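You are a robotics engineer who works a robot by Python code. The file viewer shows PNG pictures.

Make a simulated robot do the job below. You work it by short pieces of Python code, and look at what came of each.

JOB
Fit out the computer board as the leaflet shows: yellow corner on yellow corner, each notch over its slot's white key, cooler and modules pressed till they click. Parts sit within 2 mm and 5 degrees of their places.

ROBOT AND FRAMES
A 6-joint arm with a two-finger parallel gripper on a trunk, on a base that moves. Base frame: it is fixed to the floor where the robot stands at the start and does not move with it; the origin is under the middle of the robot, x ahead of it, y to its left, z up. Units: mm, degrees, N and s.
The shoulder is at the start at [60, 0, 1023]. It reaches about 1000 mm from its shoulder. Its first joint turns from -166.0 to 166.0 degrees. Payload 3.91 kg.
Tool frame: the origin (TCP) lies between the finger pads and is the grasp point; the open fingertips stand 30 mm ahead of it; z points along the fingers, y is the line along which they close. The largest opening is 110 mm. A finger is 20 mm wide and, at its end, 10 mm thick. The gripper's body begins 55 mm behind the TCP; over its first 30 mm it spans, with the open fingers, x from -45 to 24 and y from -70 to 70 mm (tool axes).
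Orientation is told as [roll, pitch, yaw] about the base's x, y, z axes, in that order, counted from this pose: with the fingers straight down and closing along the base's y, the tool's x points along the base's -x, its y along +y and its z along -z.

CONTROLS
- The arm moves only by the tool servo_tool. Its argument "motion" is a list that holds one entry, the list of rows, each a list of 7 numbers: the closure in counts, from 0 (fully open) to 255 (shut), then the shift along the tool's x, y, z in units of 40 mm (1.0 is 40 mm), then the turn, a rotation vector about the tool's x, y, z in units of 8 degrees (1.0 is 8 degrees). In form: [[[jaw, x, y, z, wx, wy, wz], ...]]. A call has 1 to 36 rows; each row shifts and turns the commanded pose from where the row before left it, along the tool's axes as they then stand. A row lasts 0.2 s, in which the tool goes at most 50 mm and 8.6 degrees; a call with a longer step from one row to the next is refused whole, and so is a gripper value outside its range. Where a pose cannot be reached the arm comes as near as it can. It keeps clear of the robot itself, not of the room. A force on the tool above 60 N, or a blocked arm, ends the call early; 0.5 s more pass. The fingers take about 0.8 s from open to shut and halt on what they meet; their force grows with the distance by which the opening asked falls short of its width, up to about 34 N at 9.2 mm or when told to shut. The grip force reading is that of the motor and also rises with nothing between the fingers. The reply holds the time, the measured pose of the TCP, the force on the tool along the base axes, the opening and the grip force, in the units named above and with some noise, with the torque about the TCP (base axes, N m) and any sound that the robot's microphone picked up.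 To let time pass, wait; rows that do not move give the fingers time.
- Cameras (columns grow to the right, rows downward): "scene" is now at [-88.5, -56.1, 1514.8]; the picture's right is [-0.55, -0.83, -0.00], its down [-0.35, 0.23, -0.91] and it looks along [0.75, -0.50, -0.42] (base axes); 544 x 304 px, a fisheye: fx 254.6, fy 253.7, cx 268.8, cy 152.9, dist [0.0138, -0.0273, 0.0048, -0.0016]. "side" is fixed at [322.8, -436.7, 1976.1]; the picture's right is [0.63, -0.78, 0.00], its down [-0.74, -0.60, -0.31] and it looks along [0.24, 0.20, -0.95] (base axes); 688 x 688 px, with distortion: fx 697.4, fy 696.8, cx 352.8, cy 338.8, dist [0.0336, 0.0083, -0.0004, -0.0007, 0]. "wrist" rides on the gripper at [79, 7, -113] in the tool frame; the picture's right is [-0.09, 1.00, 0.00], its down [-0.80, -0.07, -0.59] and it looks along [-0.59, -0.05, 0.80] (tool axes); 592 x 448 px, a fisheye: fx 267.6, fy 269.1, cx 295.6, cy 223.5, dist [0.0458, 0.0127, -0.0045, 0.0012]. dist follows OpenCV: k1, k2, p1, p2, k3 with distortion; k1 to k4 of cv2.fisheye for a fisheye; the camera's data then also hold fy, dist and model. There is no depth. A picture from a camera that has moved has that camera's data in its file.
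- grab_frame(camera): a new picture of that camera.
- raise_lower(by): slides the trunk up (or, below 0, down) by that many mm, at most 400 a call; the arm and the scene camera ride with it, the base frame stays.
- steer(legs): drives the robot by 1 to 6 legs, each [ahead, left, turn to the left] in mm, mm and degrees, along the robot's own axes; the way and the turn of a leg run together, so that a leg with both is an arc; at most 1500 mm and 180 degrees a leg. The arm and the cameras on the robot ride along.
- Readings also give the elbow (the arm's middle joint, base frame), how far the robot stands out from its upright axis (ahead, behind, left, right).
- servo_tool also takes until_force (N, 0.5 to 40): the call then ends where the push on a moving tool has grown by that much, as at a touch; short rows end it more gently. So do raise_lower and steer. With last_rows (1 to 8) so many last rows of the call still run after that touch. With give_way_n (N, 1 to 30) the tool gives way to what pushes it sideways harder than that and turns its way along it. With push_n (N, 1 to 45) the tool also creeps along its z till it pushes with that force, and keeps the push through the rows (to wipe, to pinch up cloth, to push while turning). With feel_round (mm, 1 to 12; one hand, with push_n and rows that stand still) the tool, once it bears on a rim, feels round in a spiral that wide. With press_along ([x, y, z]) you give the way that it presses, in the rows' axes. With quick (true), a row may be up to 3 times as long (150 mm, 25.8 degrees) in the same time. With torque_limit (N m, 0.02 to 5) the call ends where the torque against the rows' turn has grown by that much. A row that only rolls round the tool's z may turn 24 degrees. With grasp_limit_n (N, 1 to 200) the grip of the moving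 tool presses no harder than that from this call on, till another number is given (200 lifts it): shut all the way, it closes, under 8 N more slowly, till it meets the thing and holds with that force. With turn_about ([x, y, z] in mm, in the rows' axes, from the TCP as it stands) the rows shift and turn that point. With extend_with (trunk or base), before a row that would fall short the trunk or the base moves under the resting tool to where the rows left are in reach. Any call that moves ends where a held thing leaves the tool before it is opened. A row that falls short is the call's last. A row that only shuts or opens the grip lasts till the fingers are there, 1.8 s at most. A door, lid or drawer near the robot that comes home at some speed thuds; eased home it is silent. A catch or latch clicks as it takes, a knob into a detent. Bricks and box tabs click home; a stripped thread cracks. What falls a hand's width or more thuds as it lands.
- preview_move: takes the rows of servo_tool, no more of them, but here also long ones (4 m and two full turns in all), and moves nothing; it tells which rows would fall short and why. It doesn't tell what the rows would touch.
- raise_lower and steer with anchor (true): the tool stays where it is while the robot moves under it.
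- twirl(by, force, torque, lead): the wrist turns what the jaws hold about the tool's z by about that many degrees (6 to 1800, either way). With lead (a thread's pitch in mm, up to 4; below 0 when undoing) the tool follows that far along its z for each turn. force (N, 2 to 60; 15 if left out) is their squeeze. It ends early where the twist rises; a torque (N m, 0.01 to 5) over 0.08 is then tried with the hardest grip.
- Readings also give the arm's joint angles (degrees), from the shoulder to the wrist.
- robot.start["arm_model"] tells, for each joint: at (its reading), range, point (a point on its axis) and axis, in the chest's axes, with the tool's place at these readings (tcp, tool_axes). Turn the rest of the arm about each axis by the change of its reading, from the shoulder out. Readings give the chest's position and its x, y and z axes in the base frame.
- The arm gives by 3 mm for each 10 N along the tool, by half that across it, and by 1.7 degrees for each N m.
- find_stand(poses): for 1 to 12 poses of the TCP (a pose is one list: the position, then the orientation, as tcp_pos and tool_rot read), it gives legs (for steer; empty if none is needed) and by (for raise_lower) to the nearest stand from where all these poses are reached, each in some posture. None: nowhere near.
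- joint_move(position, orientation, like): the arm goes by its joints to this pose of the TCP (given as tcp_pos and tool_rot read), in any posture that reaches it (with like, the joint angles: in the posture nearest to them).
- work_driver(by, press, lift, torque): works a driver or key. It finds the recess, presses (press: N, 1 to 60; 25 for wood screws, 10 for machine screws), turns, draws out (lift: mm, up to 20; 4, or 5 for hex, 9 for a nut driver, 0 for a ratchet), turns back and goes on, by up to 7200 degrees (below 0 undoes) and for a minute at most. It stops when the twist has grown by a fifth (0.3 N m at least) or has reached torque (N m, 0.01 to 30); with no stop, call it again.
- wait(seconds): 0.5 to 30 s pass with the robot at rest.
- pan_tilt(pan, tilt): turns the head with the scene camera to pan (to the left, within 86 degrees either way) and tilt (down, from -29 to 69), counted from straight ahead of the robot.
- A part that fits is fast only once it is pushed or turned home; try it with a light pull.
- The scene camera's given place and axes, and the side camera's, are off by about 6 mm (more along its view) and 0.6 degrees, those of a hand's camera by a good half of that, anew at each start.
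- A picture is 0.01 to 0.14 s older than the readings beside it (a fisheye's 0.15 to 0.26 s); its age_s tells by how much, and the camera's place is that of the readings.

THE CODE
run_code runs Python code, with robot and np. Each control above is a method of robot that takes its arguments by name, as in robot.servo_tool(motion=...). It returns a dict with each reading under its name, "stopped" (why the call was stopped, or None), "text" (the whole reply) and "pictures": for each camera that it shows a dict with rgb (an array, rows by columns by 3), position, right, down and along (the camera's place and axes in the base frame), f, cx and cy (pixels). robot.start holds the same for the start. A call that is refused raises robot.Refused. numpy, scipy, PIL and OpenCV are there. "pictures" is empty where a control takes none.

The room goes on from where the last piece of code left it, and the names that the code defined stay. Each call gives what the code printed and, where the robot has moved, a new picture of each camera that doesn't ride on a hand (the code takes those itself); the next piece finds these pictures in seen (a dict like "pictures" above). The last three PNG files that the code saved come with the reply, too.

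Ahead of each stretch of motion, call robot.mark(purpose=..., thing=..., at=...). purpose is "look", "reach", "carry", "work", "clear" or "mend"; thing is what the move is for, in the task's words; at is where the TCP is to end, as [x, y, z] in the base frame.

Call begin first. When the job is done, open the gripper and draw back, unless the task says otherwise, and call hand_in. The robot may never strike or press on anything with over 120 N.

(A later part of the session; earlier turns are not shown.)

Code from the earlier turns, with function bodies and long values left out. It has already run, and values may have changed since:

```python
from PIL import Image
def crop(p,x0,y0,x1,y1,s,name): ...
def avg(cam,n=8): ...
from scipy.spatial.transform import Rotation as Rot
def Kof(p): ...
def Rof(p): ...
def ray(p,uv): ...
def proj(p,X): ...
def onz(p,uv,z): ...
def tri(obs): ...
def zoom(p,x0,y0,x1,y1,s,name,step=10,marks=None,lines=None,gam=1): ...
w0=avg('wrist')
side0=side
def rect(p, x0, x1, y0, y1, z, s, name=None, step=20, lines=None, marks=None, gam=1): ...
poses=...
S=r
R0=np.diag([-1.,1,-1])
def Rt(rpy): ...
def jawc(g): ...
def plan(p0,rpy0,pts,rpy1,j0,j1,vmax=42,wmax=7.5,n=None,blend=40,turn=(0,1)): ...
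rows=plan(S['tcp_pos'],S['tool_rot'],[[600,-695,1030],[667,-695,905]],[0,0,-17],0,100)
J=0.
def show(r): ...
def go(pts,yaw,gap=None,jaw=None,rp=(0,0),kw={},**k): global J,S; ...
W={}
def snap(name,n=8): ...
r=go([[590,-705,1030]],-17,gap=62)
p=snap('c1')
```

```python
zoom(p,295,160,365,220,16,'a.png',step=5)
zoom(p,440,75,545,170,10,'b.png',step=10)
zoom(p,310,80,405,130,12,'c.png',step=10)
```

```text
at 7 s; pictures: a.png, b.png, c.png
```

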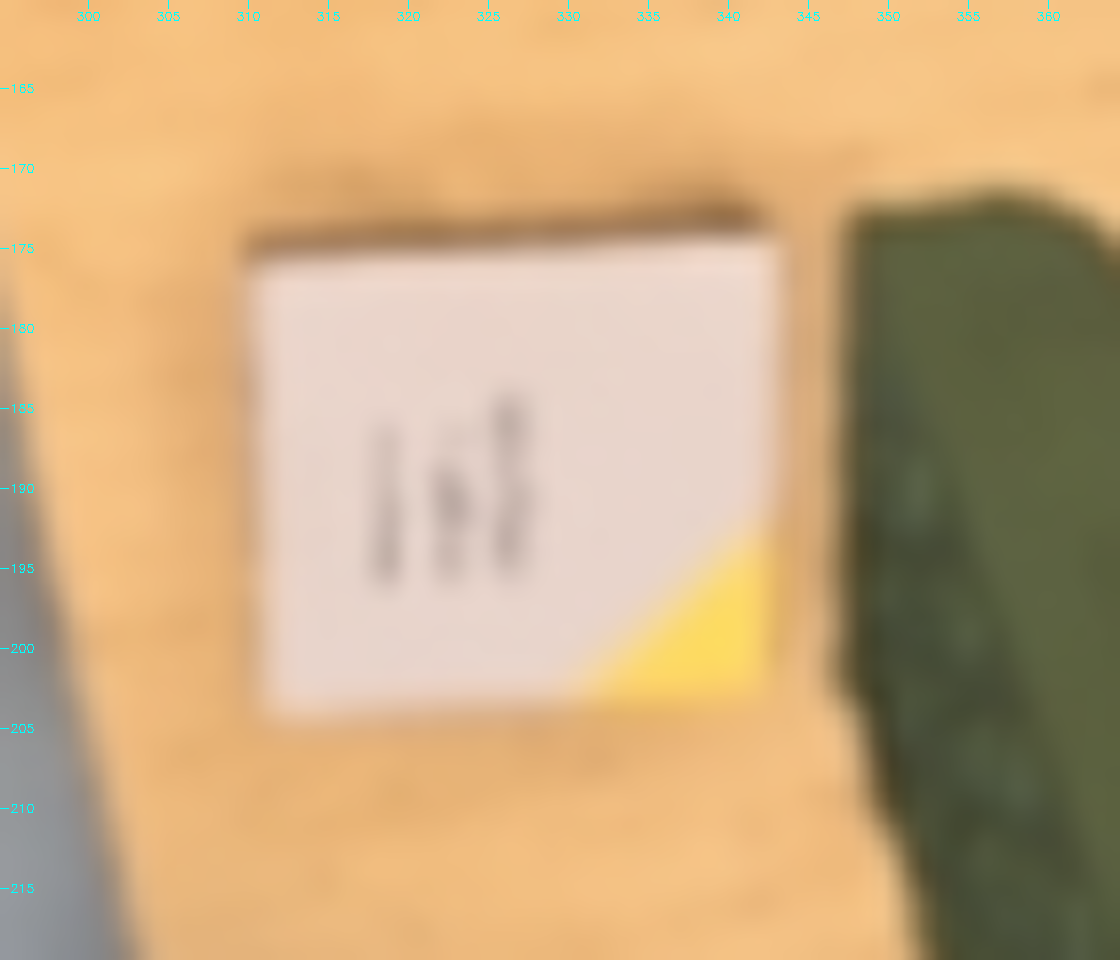

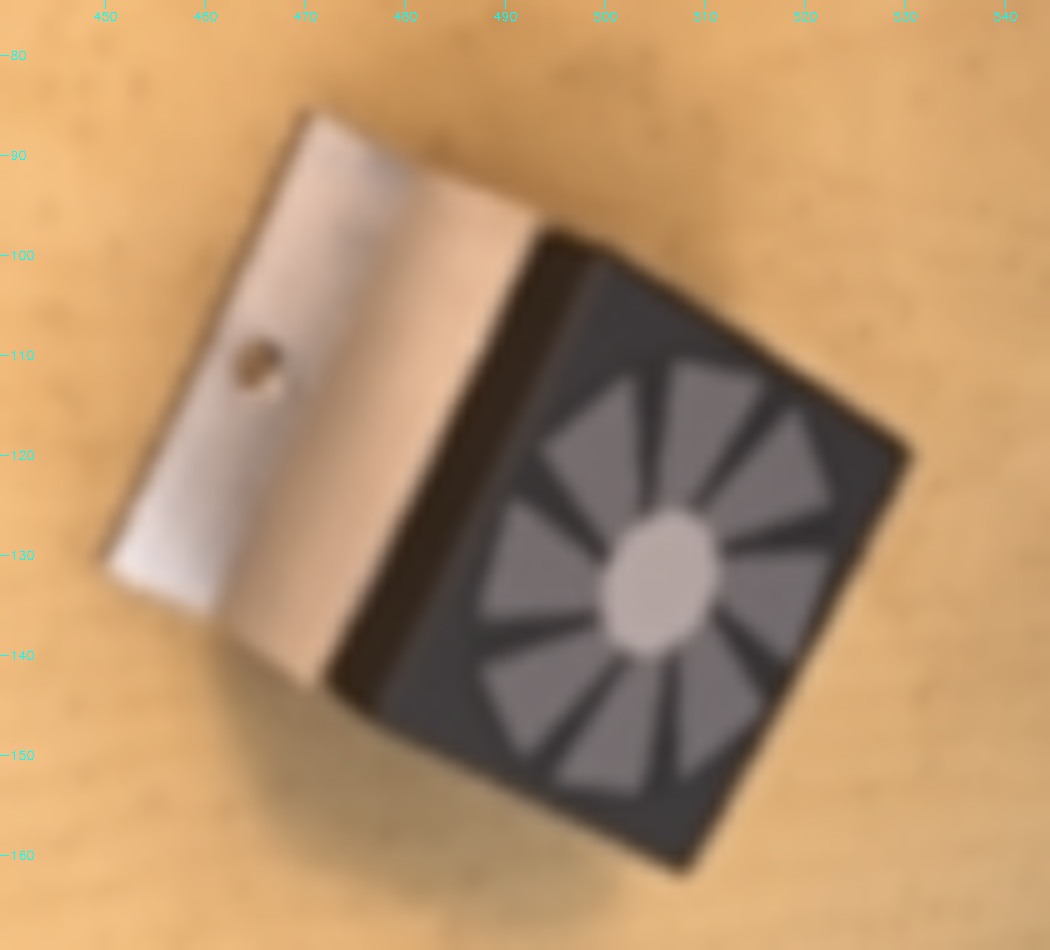

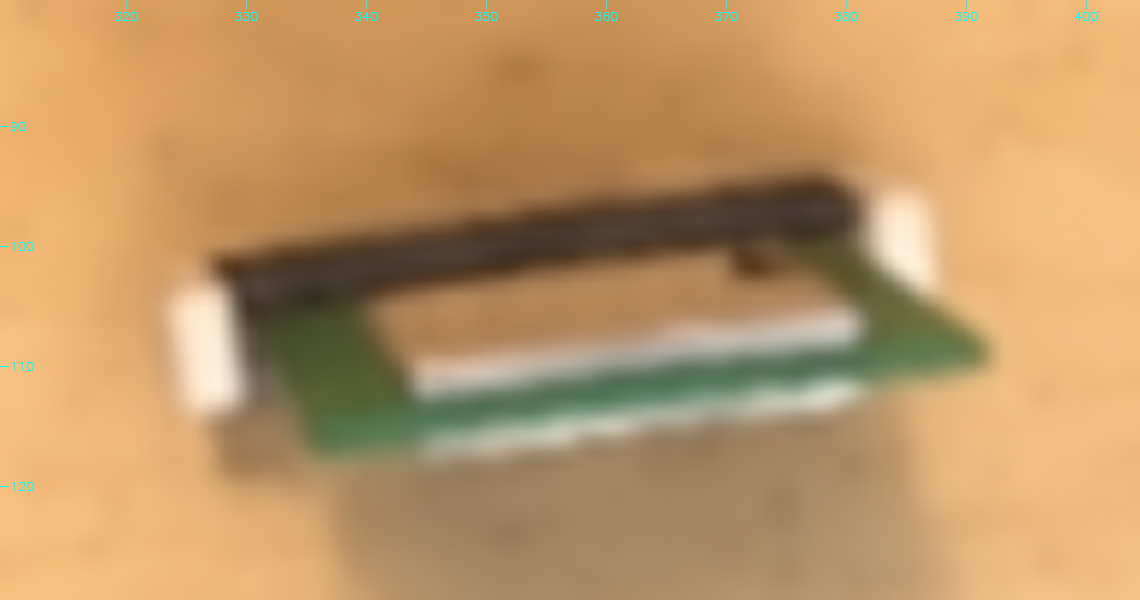

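```python
cs=[(626.7,478.8),(608.3,492.3),(623.3,513),(642.3,499.3)]
cw=[(342.5,203.2),(343.2,174.3),(310.2,176),(311.2,204.4)]
for a,b in zip(cs,cw): print(tri([(side0,a),(p,b)]))
print('mat',tri([(side0,(679,478)),(p,(309,246.5))]))
print('mat',tri([(side0,(489,283)),(p,(562,202))]))
print('hub',tri([(side0,(512.2,415.8)),(p,(505.5,132.8))]))
print('hole',tri([(side0,(514.7,442.2)),(p,(465.7,111.5))]))
print('fl',tri([(side0,(499.8,450.8)),(p,(471.3,85.5))]),tri([(side0,(533,441.8)),(p,(450,131.5))]))
print('ends',tri([(side0,(550.9,499)),(p,(384.6,100.5))]),tri([(side0,(578.3,529.1)),(p,(326.7,108.5))]))
print('nettop',tri([(side0,(559.5,499.3)),(p,(392,108.5))]),tri([(side0,(582.8,525.3)),(p,(335.3,116))]))
for z in (875,880,885,890): 
    X=onz(p,cw,z);print(z,X.mean(0),np.linalg.norm(X-np.roll(X,1,0),axis=1),[round(np.degrees(np.arctan2(d[1],d[0]))%90,1) for d in X-np.roll(X,1,0)])
```

```text
(array([ 691.96, -684.14,  874.43]), [array([-0.2, -0. ]), array([-0.2,  0.2])])
(array([ 655.88, -672.72,  875.08]), [array([-0.6,  0.1]), array([-0.3,  0.7])])
(array([ 645.14, -707.9 ,  872.37]), [array([-0.3, -0. ]), array([-0.2,  0.3])])
(array([ 681.75, -720.07,  870.57]), [array([-0.1, -0. ]), array([-0.1,  0.1])])
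mat (array([ 746.77, -747.35,  866.71]), [array([-0.4, -0.2]), array([-0.4,  0.2])])
mat (array([ 826.3 , -327.06,  872.42]), [array([-0.7,  0.3]), array([-0.2,  0.8])])
hub (array([ 650.96, -488.45,  907.93]), [array([-0.6,  0.4]), array([-0.,  1.])])
hole (array([ 629.09, -517.55,  874.77]), [array([-0.4,  0.3]), array([0. , 0.7])])
fl (array([ 602.25, -507.09,  875.9 ]), [array([-0.6,  0.6]), array([0.2, 1.2])]) (array([ 648.09, -539.59,  872.81]), [array([-0.5,  0.4]), array([-0. ,  0.9])])
ends (array([ 589.34, -609.32,  883.75]), [array([-0.4,  0.5]), array([0.2, 1. ])]) (array([ 578.23, -665.72,  884.09]), [array([-0.4,  0.5]), array([0.3, 1. ])])
nettop (array([ 588.09, -613.62,  919.39]), [array([-0.6,  0.5]), array([0.2, 1.3])]) (array([ 580.32, -661.86,  912.19]), [array([-0.5,  0.5]), array([0.3, 1.1])])
875 [ 667.29 -695.61  875.  ] [37.43 38.03 36.98 37.28] [np.float64(70.7), np.float64(72.0), np.float64(71.8), np.float64(71.4)]
880 [ 664.44 -695.2   880.  ] [36.73 37.32 36.29 36.59] [np.float64(70.7), np.float64(72.0), np.float64(71.8), np.float64(71.4)]
885 [ 661.6  -694.78  885.  ] [36.04 36.61 35.6  35.89] [np.float64(70.7), np.float64(72.0), np.float64(71.8), np.float64(71.4)]
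890 [ 658.75 -694.36  890.  ] [35.34 35.9  34.91 35.2 ] [np.float64(70.7), np.float64(72.0), np.float64(71.8), np.float64(71.4)]
at 7 s; pictures: none, as the robot has not moved
```

```python
r=go([[667,-695.6,975],[667,-695.6,935]],-18.5,gap=54)
p=snap('c2')
def tcp_from_cam(p):
    R=Rof(p)@Rm.T
    return p['position']-R@tm,R
print(Rt(p['rot']).T@(p['position']-p['tcp']))
zoom(p,170,90,420,290,5,'a.png',step=10)
```

```text
{'time': 8.7, 'stopped': None, 'tcp_pos': [667.0, -693.7, 934.2], 'tool_rot': [0.0, -0.2, -18.3], 'force': [-0.1, -0.6, 0.1], 'ft_torque': [0.01, 0.02, -0.01], 'finger_gap': 54.9, 'finger_force': 0.1}
    joint angles: [23.7, 60.4, 0.0, 44.1, 0.0, 75.2, -5.0]
    joints allow a turn about the tool's z of: [170.0, -160.0]
[  77.86    5.72 -112.57]
at 9 s; pictures: scene, side, a.png
```

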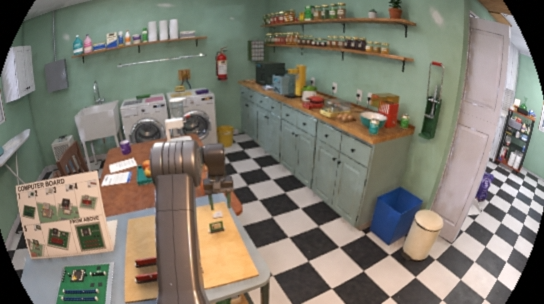

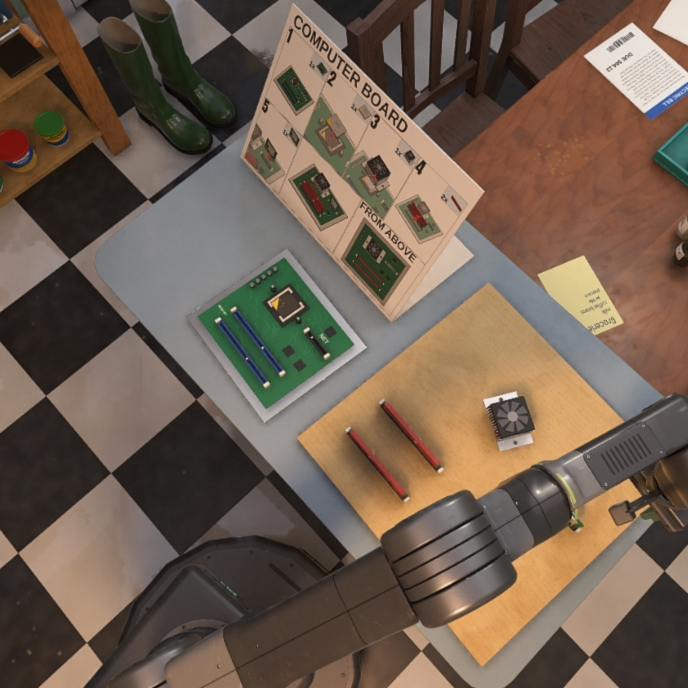

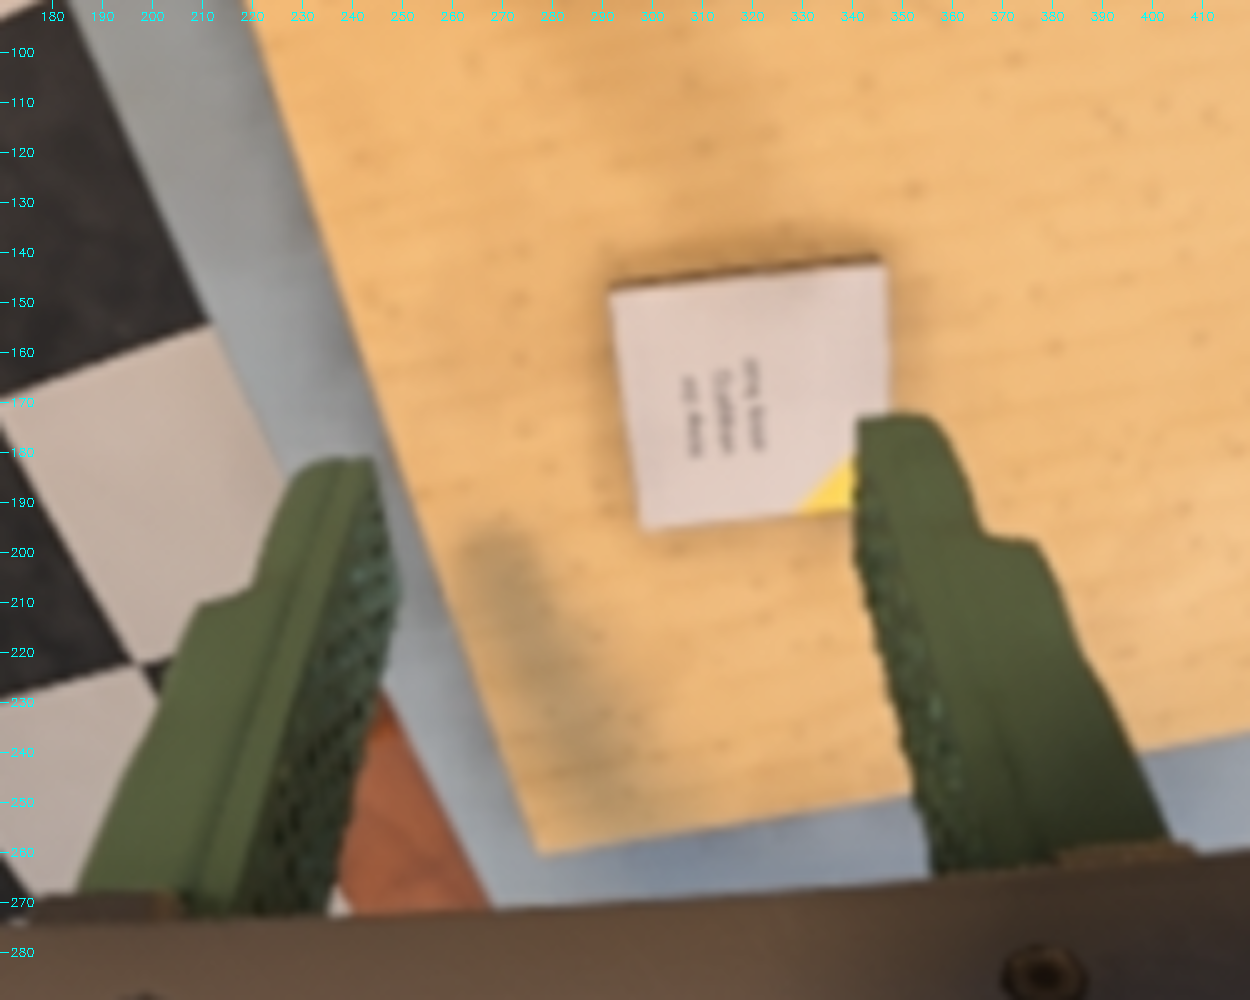

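```python
p=snap('c2b')
print(tri([(W['c1'],(309,246.5)),(p,(277.3,260.5))]))
c2=[(347,142.2),(291.5,148),(297.6,195.8)]
for z in (870,875,880):
    X=onz(p,c2,z);print(z,X.tolist(),(X[0]+X[2])/2,np.linalg.norm(np.diff(X,axis=0),axis=1),[round(np.degrees(np.arctan2(d[1],d[0]))%90,1) for d in np.diff(X,axis=0)])
zoom(p,0,0,592,448,2,'a.png',step=50)
a=rect(W['c1'],540,780,-770,-560,872,3);b=rect(p,540,780,-770,-560,872,3)
Image.fromarray(np.hstack([a,b])).save('b.png')
```

```text
(array([ 738.04, -743.57,  879.01]), [array([0.4, 0.9]), array([-0.6, -1.4])])
870 [[665.2895251889627, -655.5431108292795, 870.0], [654.5780406913499, -692.7647841125754, 870.0], [691.7719950896441, -704.0161998114213, 870.0]] [ 678.53 -679.78  870.  ] [38.73 38.86] [np.float64(73.9), np.float64(73.2)]
875 [[663.2841562034397, -655.7741841768919, 875.0], [652.8761131930114, -691.9414191235506, 875.0], [689.0164144922037, -702.8740978337606, 875.0]] [ 676.15 -679.32  875.  ] [37.64 37.76] [np.float64(73.9), np.float64(73.2)]
880 [[661.2787872179167, -656.0052575245044, 880.0], [651.1741856946728, -691.1180541345258, 880.0], [686.2608338947633, -701.7319958561, 880.0]] [ 673.77 -678.87  880.  ] [36.54 36.66] [np.float64(73.9), np.float64(73.2)]
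at 9 s; pictures: a.png, b.png
```

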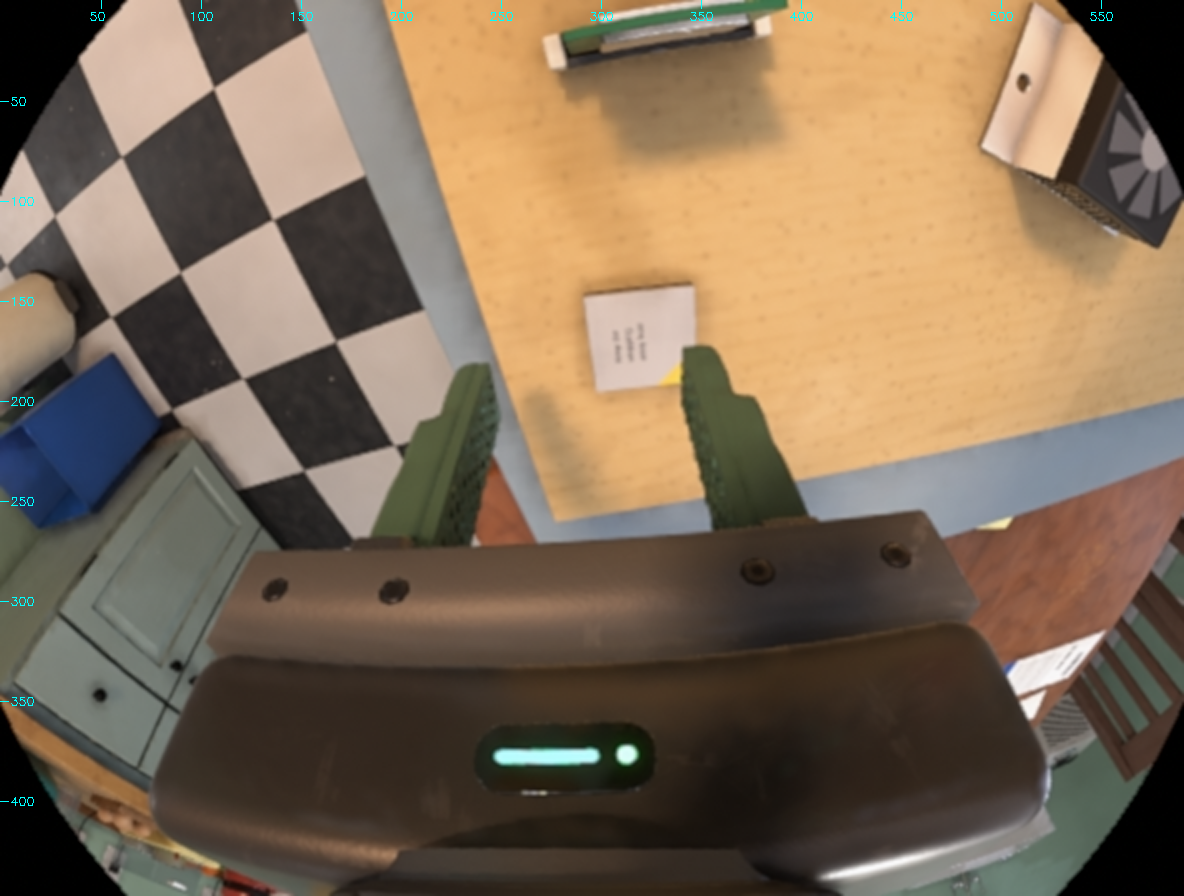

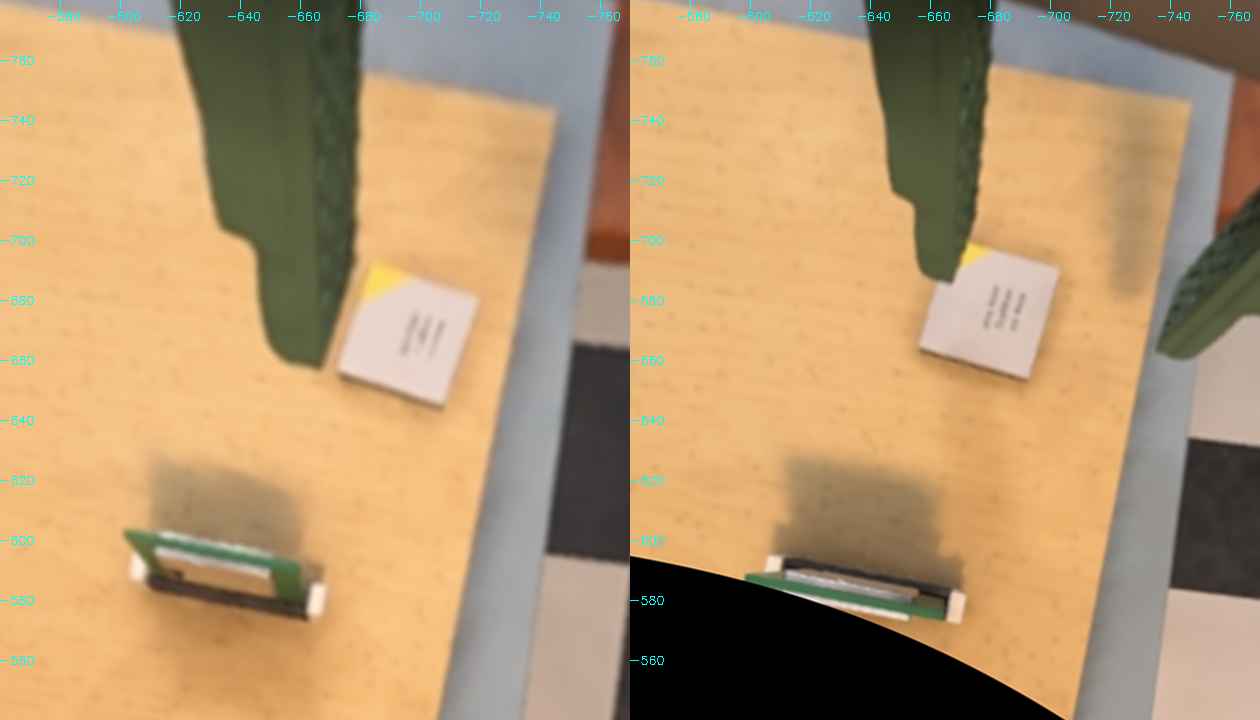

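```python
for i in range(4):
    r=robot.wait(seconds=0.5);q=robot.grab_frame(camera='wrist')['pictures']['wrist']
    print(r['tcp_pos'],r['tool_rot'],r['force'],r['finger_gap'],q['position'],q['along']*1000,q['right']*1000)
w0['tcp']=np.array(robot.start['tcp_pos']);w0['rot']=np.array(robot.start['tool_rot'])
Rm=Rot.from_matrix([Rt(q['rot']).T@Rof(q) for q in (w0,W['c1'],W['c2'])]).mean().as_matrix();tm=np.array([79.,7,-113])
print(Rm.T)
def toolcam(p,Rm_=None,tm_=None):
    q=dict(p);M=Rm if Rm_ is None else Rm_;q['position']=tm if tm_ is None else tm_;q['right'],q['down'],q['along']=M.T;return q
tc=toolcam(p)
g=54.9/2
lines=[proj(tc,[[10,s*g,-40],[10,s*g,0],[10,s*g,30],[-10,s*g,30],[-10,s*g,0],[-10,s*g,-40]]) for s in (-1,1)]+[proj(tc,[[10,s*g,30],[10,s*(g+10),30],[10,s*(g+10),0]]) for s in (-1,1)]
zoom(p,180,150,410,285,6,'a.png',lines=lines,gam=.7)
print(onz(tc,[(244.3,181.2),(341,173.5),(249.5,210),(340.3,202)],30))
```

```text
[667.0, -694.2, 934.1] [0.0, -0.3, -18.3] [0.5, 0.8, -0.2] 54.9 [ 594.4 -664.1 1046.3] [ 549.1 -236.7 -801.6] [395.4 918.5  -0.3]
[667.0, -694.2, 934.2] [0.0, -0.3, -18.3] [0.5, -0.2, 0.8] 54.9 [ 594.4 -664.1 1046.4] [ 549.2 -236.7 -801.6] [395.4 918.5  -0.3]
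[667.0, -694.2, 934.2] [0.0, -0.3, -18.3] [1.0, 0.0, -0.2] 54.9 [ 594.4 -664.1 1046.4] [ 549.1 -236.7 -801.6] [395.4 918.5  -0.4]
[667.0, -694.2, 934.1] [0.0, -0.3, -18.3] [0.0, -0.8, 0.4] 54.9 [ 594.4 -664.1 1046.4] [ 549.1 -236.6 -801.6] [395.4 918.5  -0.3]
[[-0.09  1.    0.  ]
 [-0.8  -0.07 -0.59]
 [-0.59 -0.05  0.8 ]]
[[  8.1  -30.61  30.  ]
 [  8.    27.59  30.  ]
 [-12.76 -31.24  30.  ]
 [-11.9   27.16  30.  ]]
at 11 s; pictures: scene, side, a.png
```

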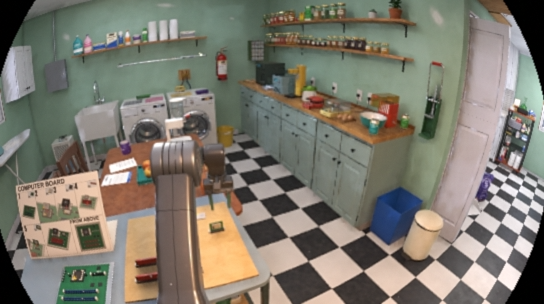

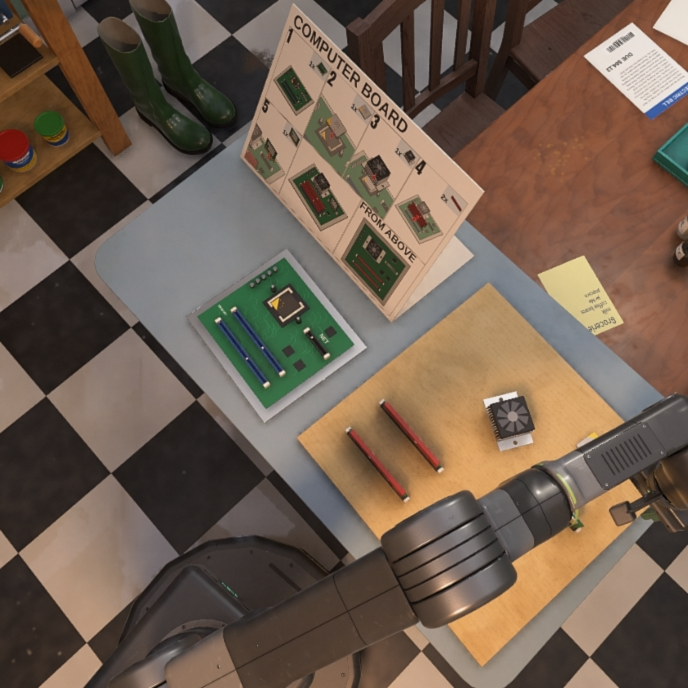

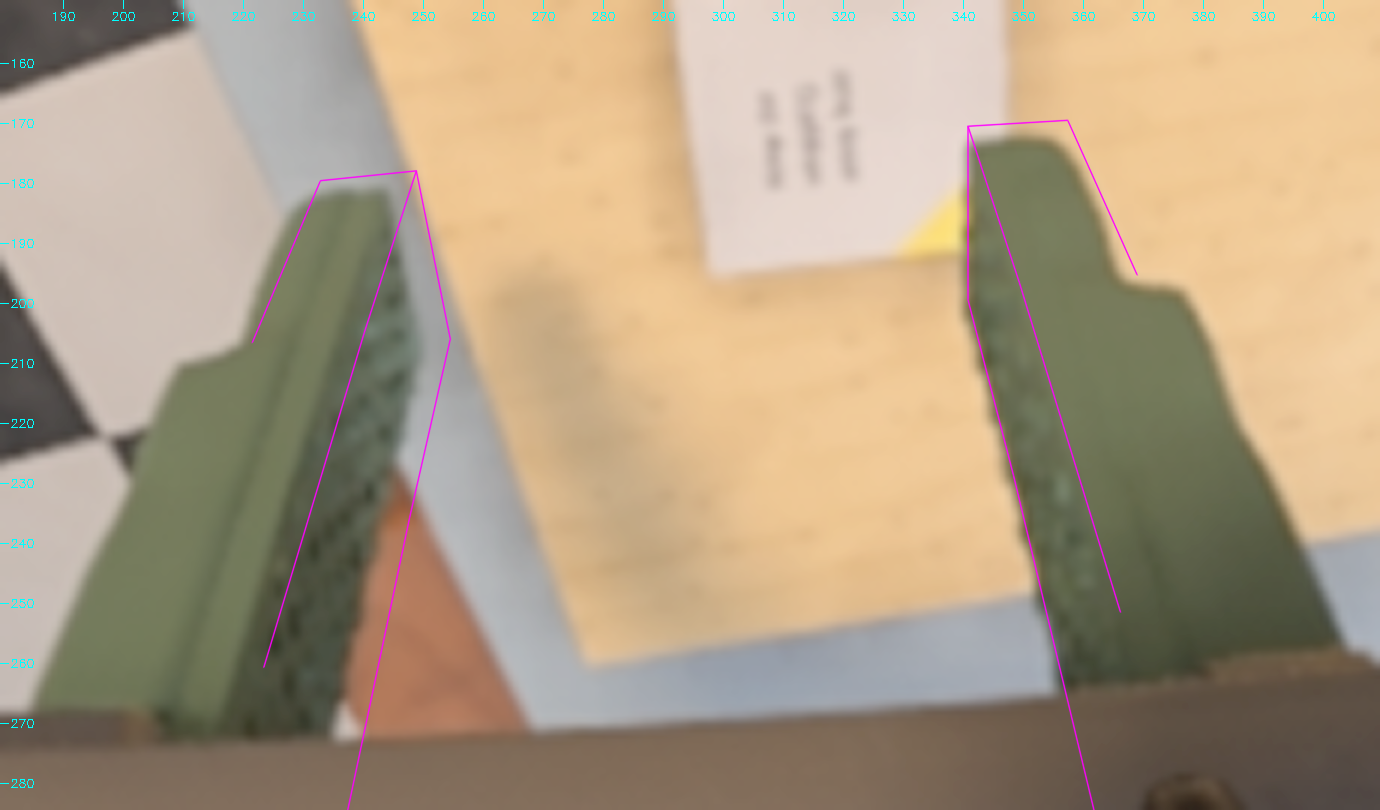

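```python
S=r
def tiles(specs,name,s=12,h=20,gam=.8):
    T=[]
    for q,(u,v) in specs:
        zoom(q,int(u)-h,int(v)-h,int(u)+h,int(v)+h,s,'t.jpg',step=5,marks=[(u,v)],gam=gam);T.append(np.array(Image.open('t.jpg')))
    while len(T)%3 and len(T)>3: T.append(T[0]*0)
    Image.fromarray(np.vstack([np.hstack(T[i:i+3]) for i in range(0,len(T),3)])).save(name)
tiles([(w0,(200.5,186)),(W['c1'],(237.5,182)),(p,(244.3,181.2)),(w0,(387.5,171.5)),(W['c1'],(347.5,172.7)),(p,(341,173.5))],'a.png')
print(onz(tc,[(200.5,186),(237.5,182),(244.3,181.2),(387.5,171.5),(347.5,172.7),(341,173.5)],30))
```

```text
[[  8.05 -59.25  30.  ]
 [  8.02 -34.9   30.  ]
 [  8.1  -30.61  30.  ]
 [  7.64  56.3   30.  ]
 [  8.26  31.5   30.  ]
 [  8.    27.59  30.  ]]
at 11 s; pictures: a.png
```

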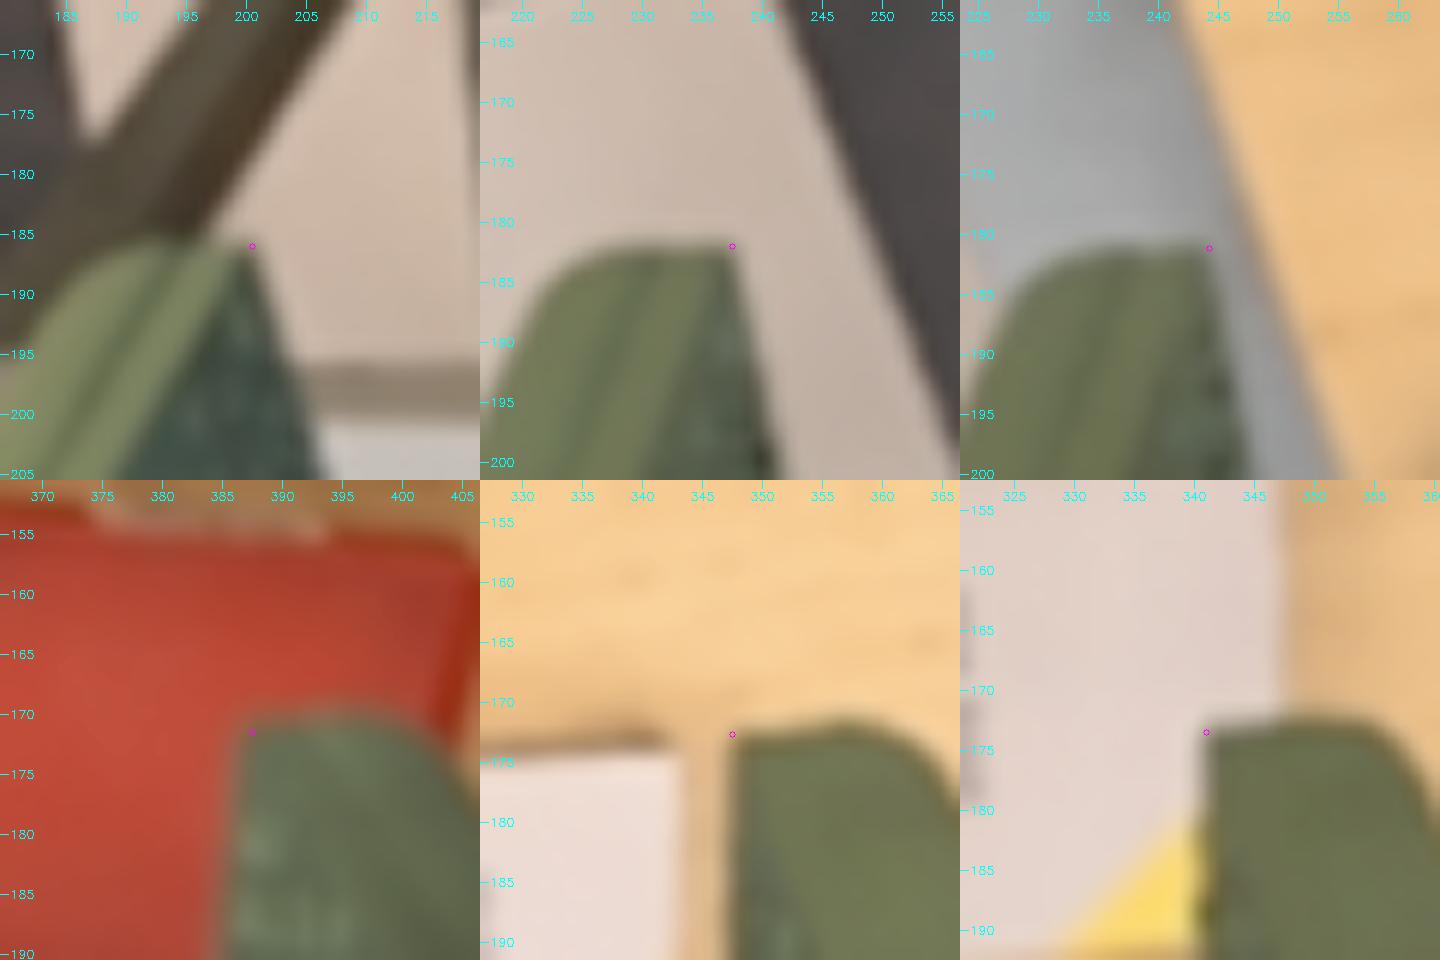

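```python
dt=np.array([-0.3,1.4,4.4]);dR=np.eye(3)
def fix(p):
    t,R=tcp_from_cam(p);q=dict(p);q['position']=t+R@(tm+dt);q['right'],q['down'],q['along']=(R@dR@Rm).T;q['t']=t;q['R']=R
    q['rpy']=Rot.from_matrix(R@R0.T).as_euler('xyz',degrees=True);return q
def here():
    q=fix(robot.grab_frame(camera='wrist')['pictures']['wrist']);return q['t'],q['rpy']
def go(pts,yaw,gap=None,jaw=None,rp=(0,0),kw={},tail=[],**k):
    global S,J
    j1=J if gap is None and jaw is None else (jaw if jaw is not None else jawc(gap))
    t,rpy=here()
    rows=plan(t,rpy,pts,[rp[0],rp[1],yaw],J,j1,**k)+tail
    r=robot.servo_tool(motion=[rows],**kw);S=r;J=rows[-1][0];show(r);print('  cam-pose',*here());return r
print(here())
p=snap('c2c');f=fix(p)
X=onz(f,c2,871);c=(X[0]+X[2])/2;print(c)
r=go([[c[0],c[1],922],[c[0],c[1],907]],-16.5,gap=50,blend=10,n=4)
p=snap('c3');f=fix(p)
zoom(p,220,130,380,250,8,'a.png')
```

```text
(array([ 667.8 , -695.56,  933.79]), array([ -0.  ,  -0.28, -18.17]))
[ 676.6  -678.42  871.  ]
{'time': 12.4, 'stopped': None, 'tcp_pos': [676.1, -677.9, 906.4], 'tool_rot': [0.1, 0.2, -16.8], 'force': [-0.3, 0.2, 0.8], 'ft_torque': [0.01, -0.01, -0.06], 'finger_gap': 49.0, 'finger_force': 0.0}
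    joint angles: [22.1, 62.4, 0.0, 44.5, 0.1, 73.2, -5.0]
    joints allow a turn about the tool's z of: [170.0, -160.0]
  cam-pose [ 677.26 -678.38  907.76] [  0.14   0.24 -16.76]
at 12 s; pictures: scene, side, a.png
```

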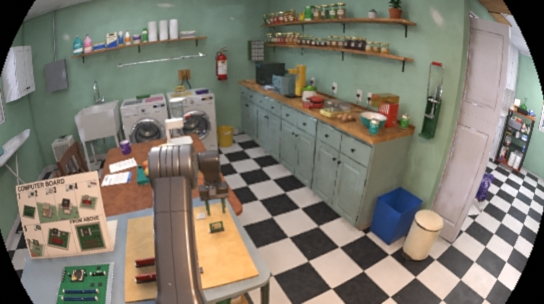

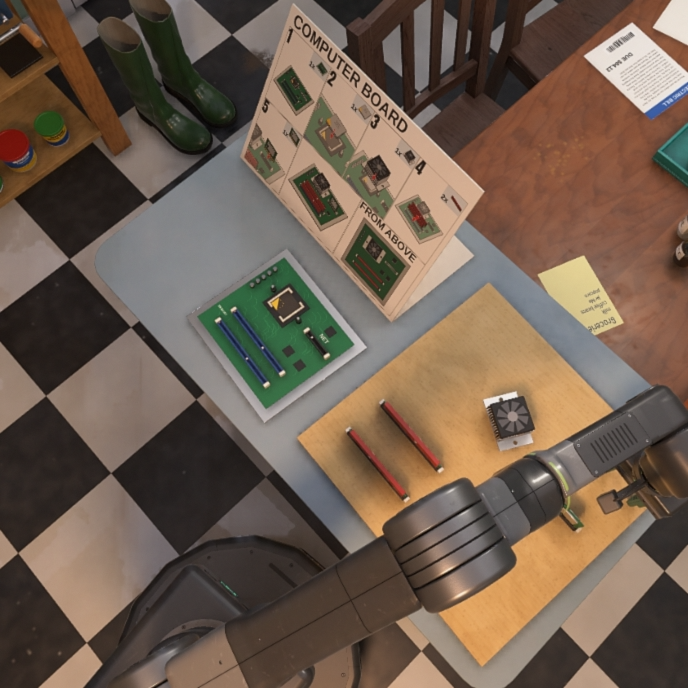

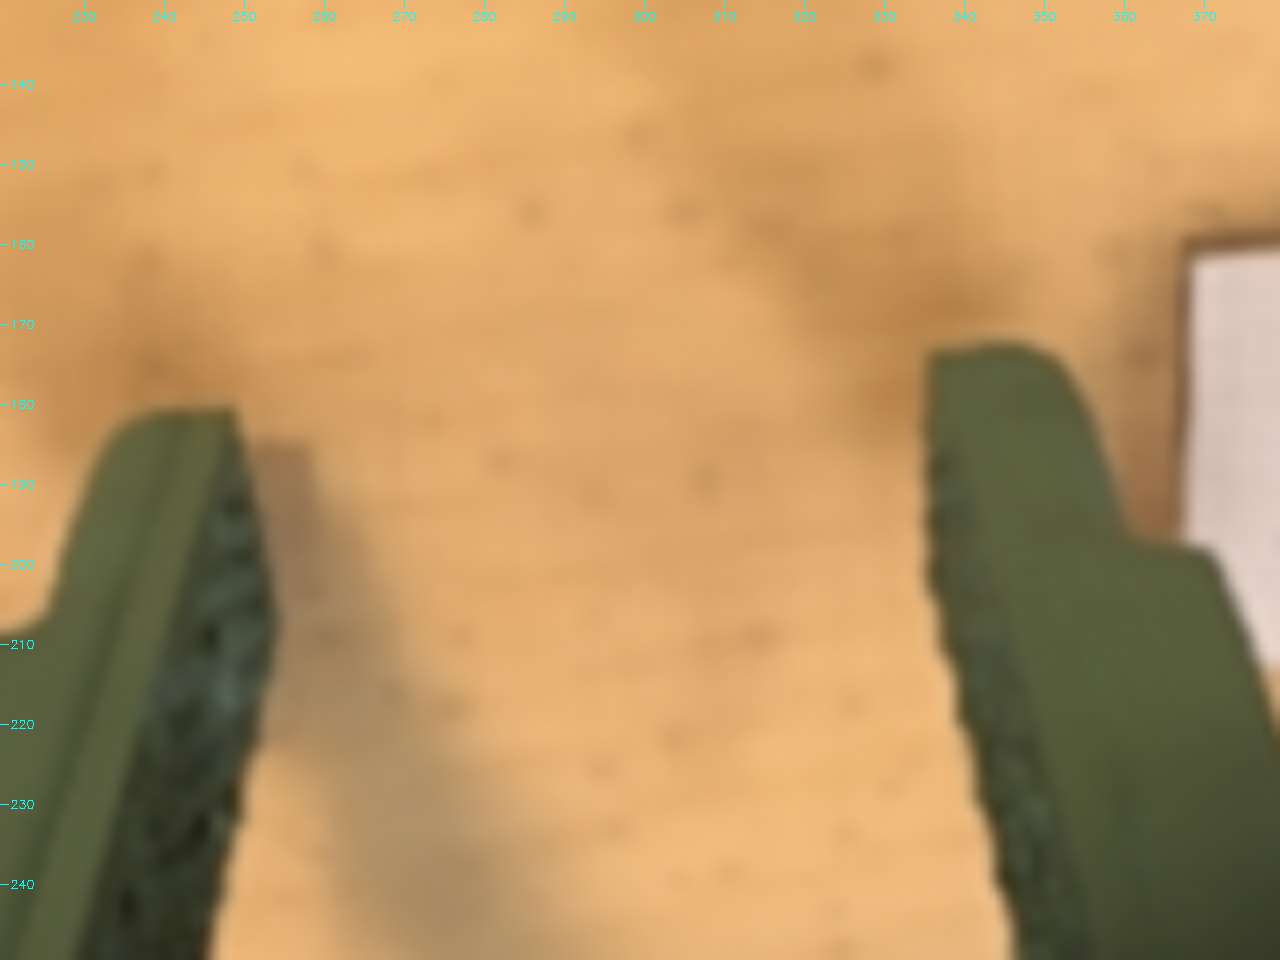

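```python
a=rect(fix(W['c2c']),620,780,-730,-550,871,4);b=rect(fix(W['c3']),620,780,-730,-550,871,4)
Image.fromarray(np.hstack([a,b])).save('b.png')
p=snap('c3b')
zoom(p,0,0,592,448,2,'a.png',step=50)
zoom(p,340,135,450,235,10,'c.png')
```

```text
at 12 s; pictures: b.png, a.png, c.png
```

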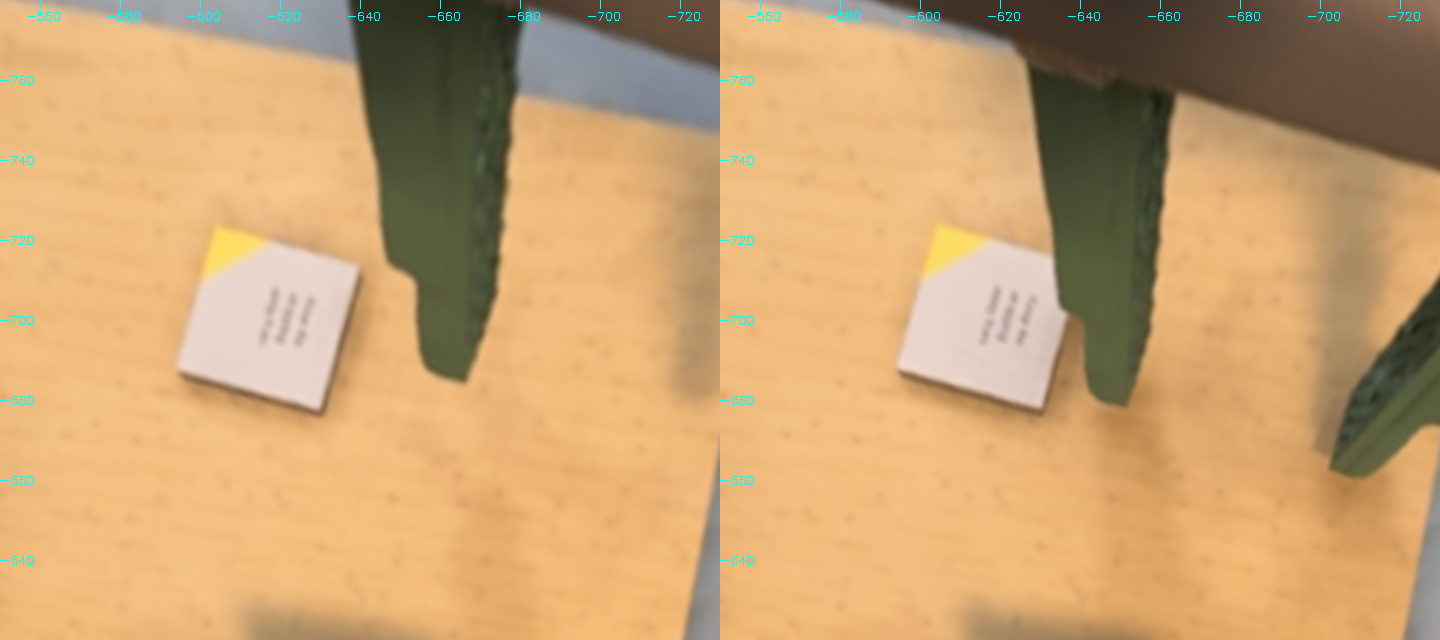

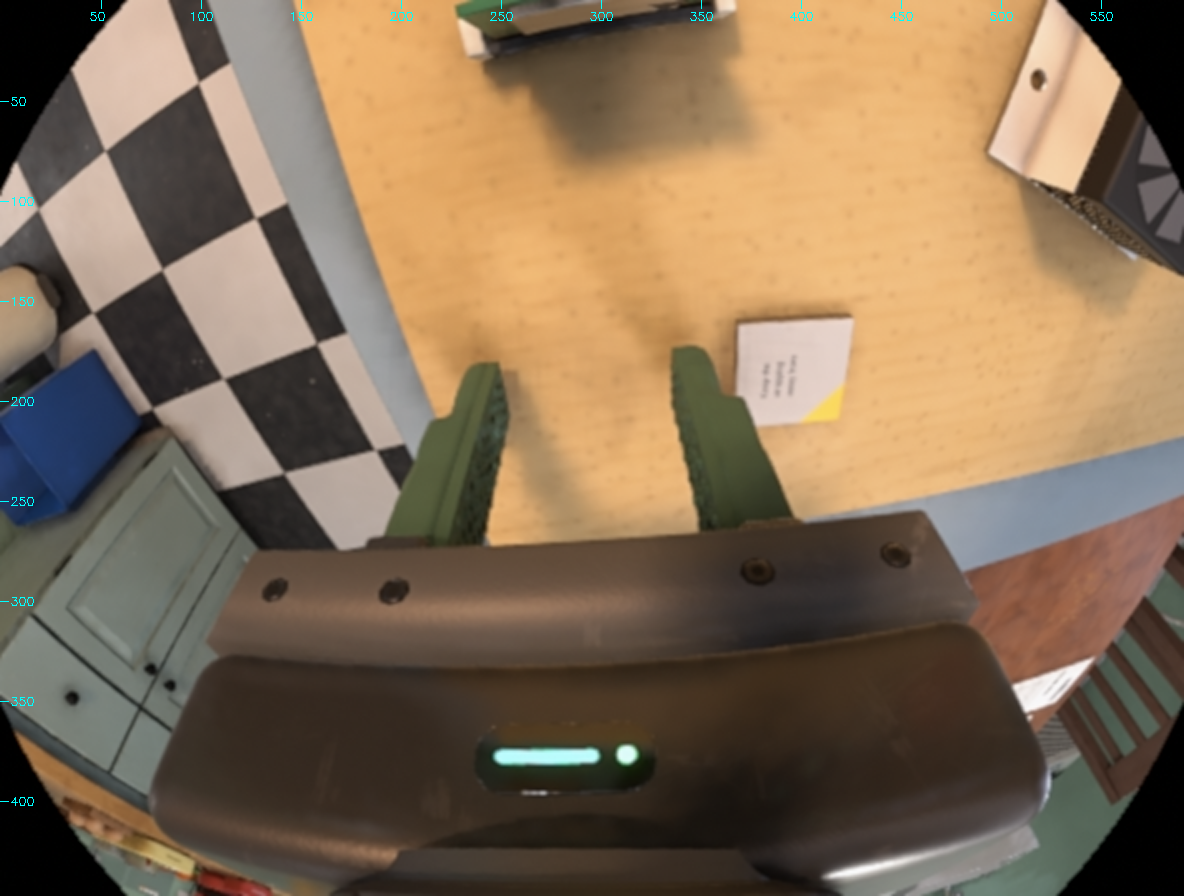

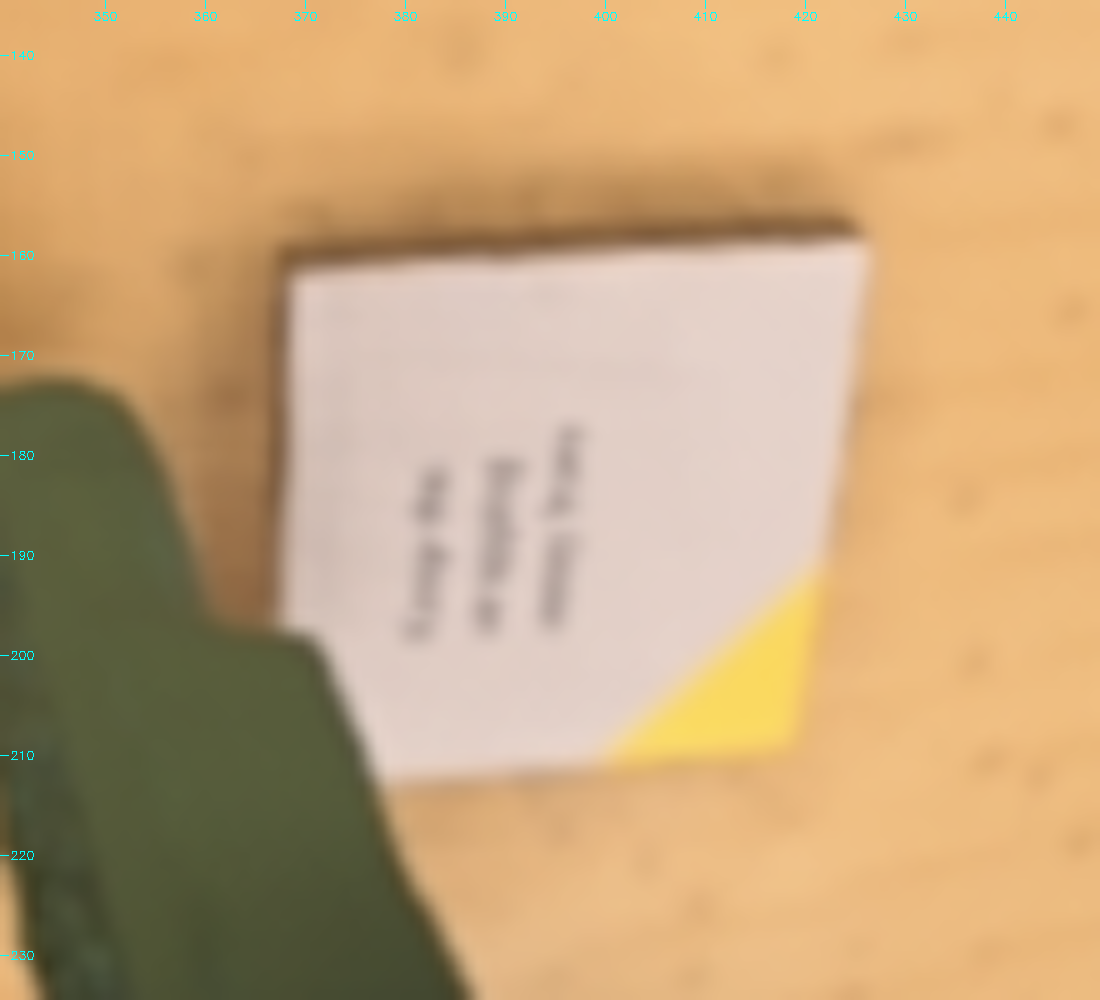

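```python
f=fix(p)
X=onz(f,[(368.2,161.7),(426.5,158.3),(419,209.3)],871);c=(X[0]+X[2])/2
print(c,np.linalg.norm(np.diff(X,axis=0),axis=1),[round(np.degrees(np.arctan2(d[1],d[0]))%90,1) for d in np.diff(X,axis=0)])
robot.mark(purpose='mend',thing='processor',at=[float(c[0]),float(c[1]),898])
r=go([[678,-676,922],[c[0],c[1],922],[c[0],c[1],907]],-15.5,blend=15,n=6)
p=snap('c4');f=fix(p)
zoom(p,220,130,380,250,8,'a.png')
```

```text
[ 701.01 -617.21  871.  ] [37.9  37.85] [np.float64(74.5), np.float64(74.7)]
{'time': 14.0, 'stopped': None, 'tcp_pos': [700.7, -617.3, 905.6], 'tool_rot': [-0.1, 0.0, -15.8], 'force': [-0.3, -0.6, 0.3], 'ft_torque': [0.0, -0.02, 0.0], 'finger_gap': 49.0, 'finger_force': 0.0}
    joint angles: [16.6, 61.9, 0.0, 45.8, -0.1, 72.1, -0.4]
    joints allow a turn about the tool's z of: [170.0, -170.0]
  cam-pose [ 700.38 -618.09  905.21] [ -0.08  -0.07 -15.84]
at 14 s; pictures: scene, side, a.png
```

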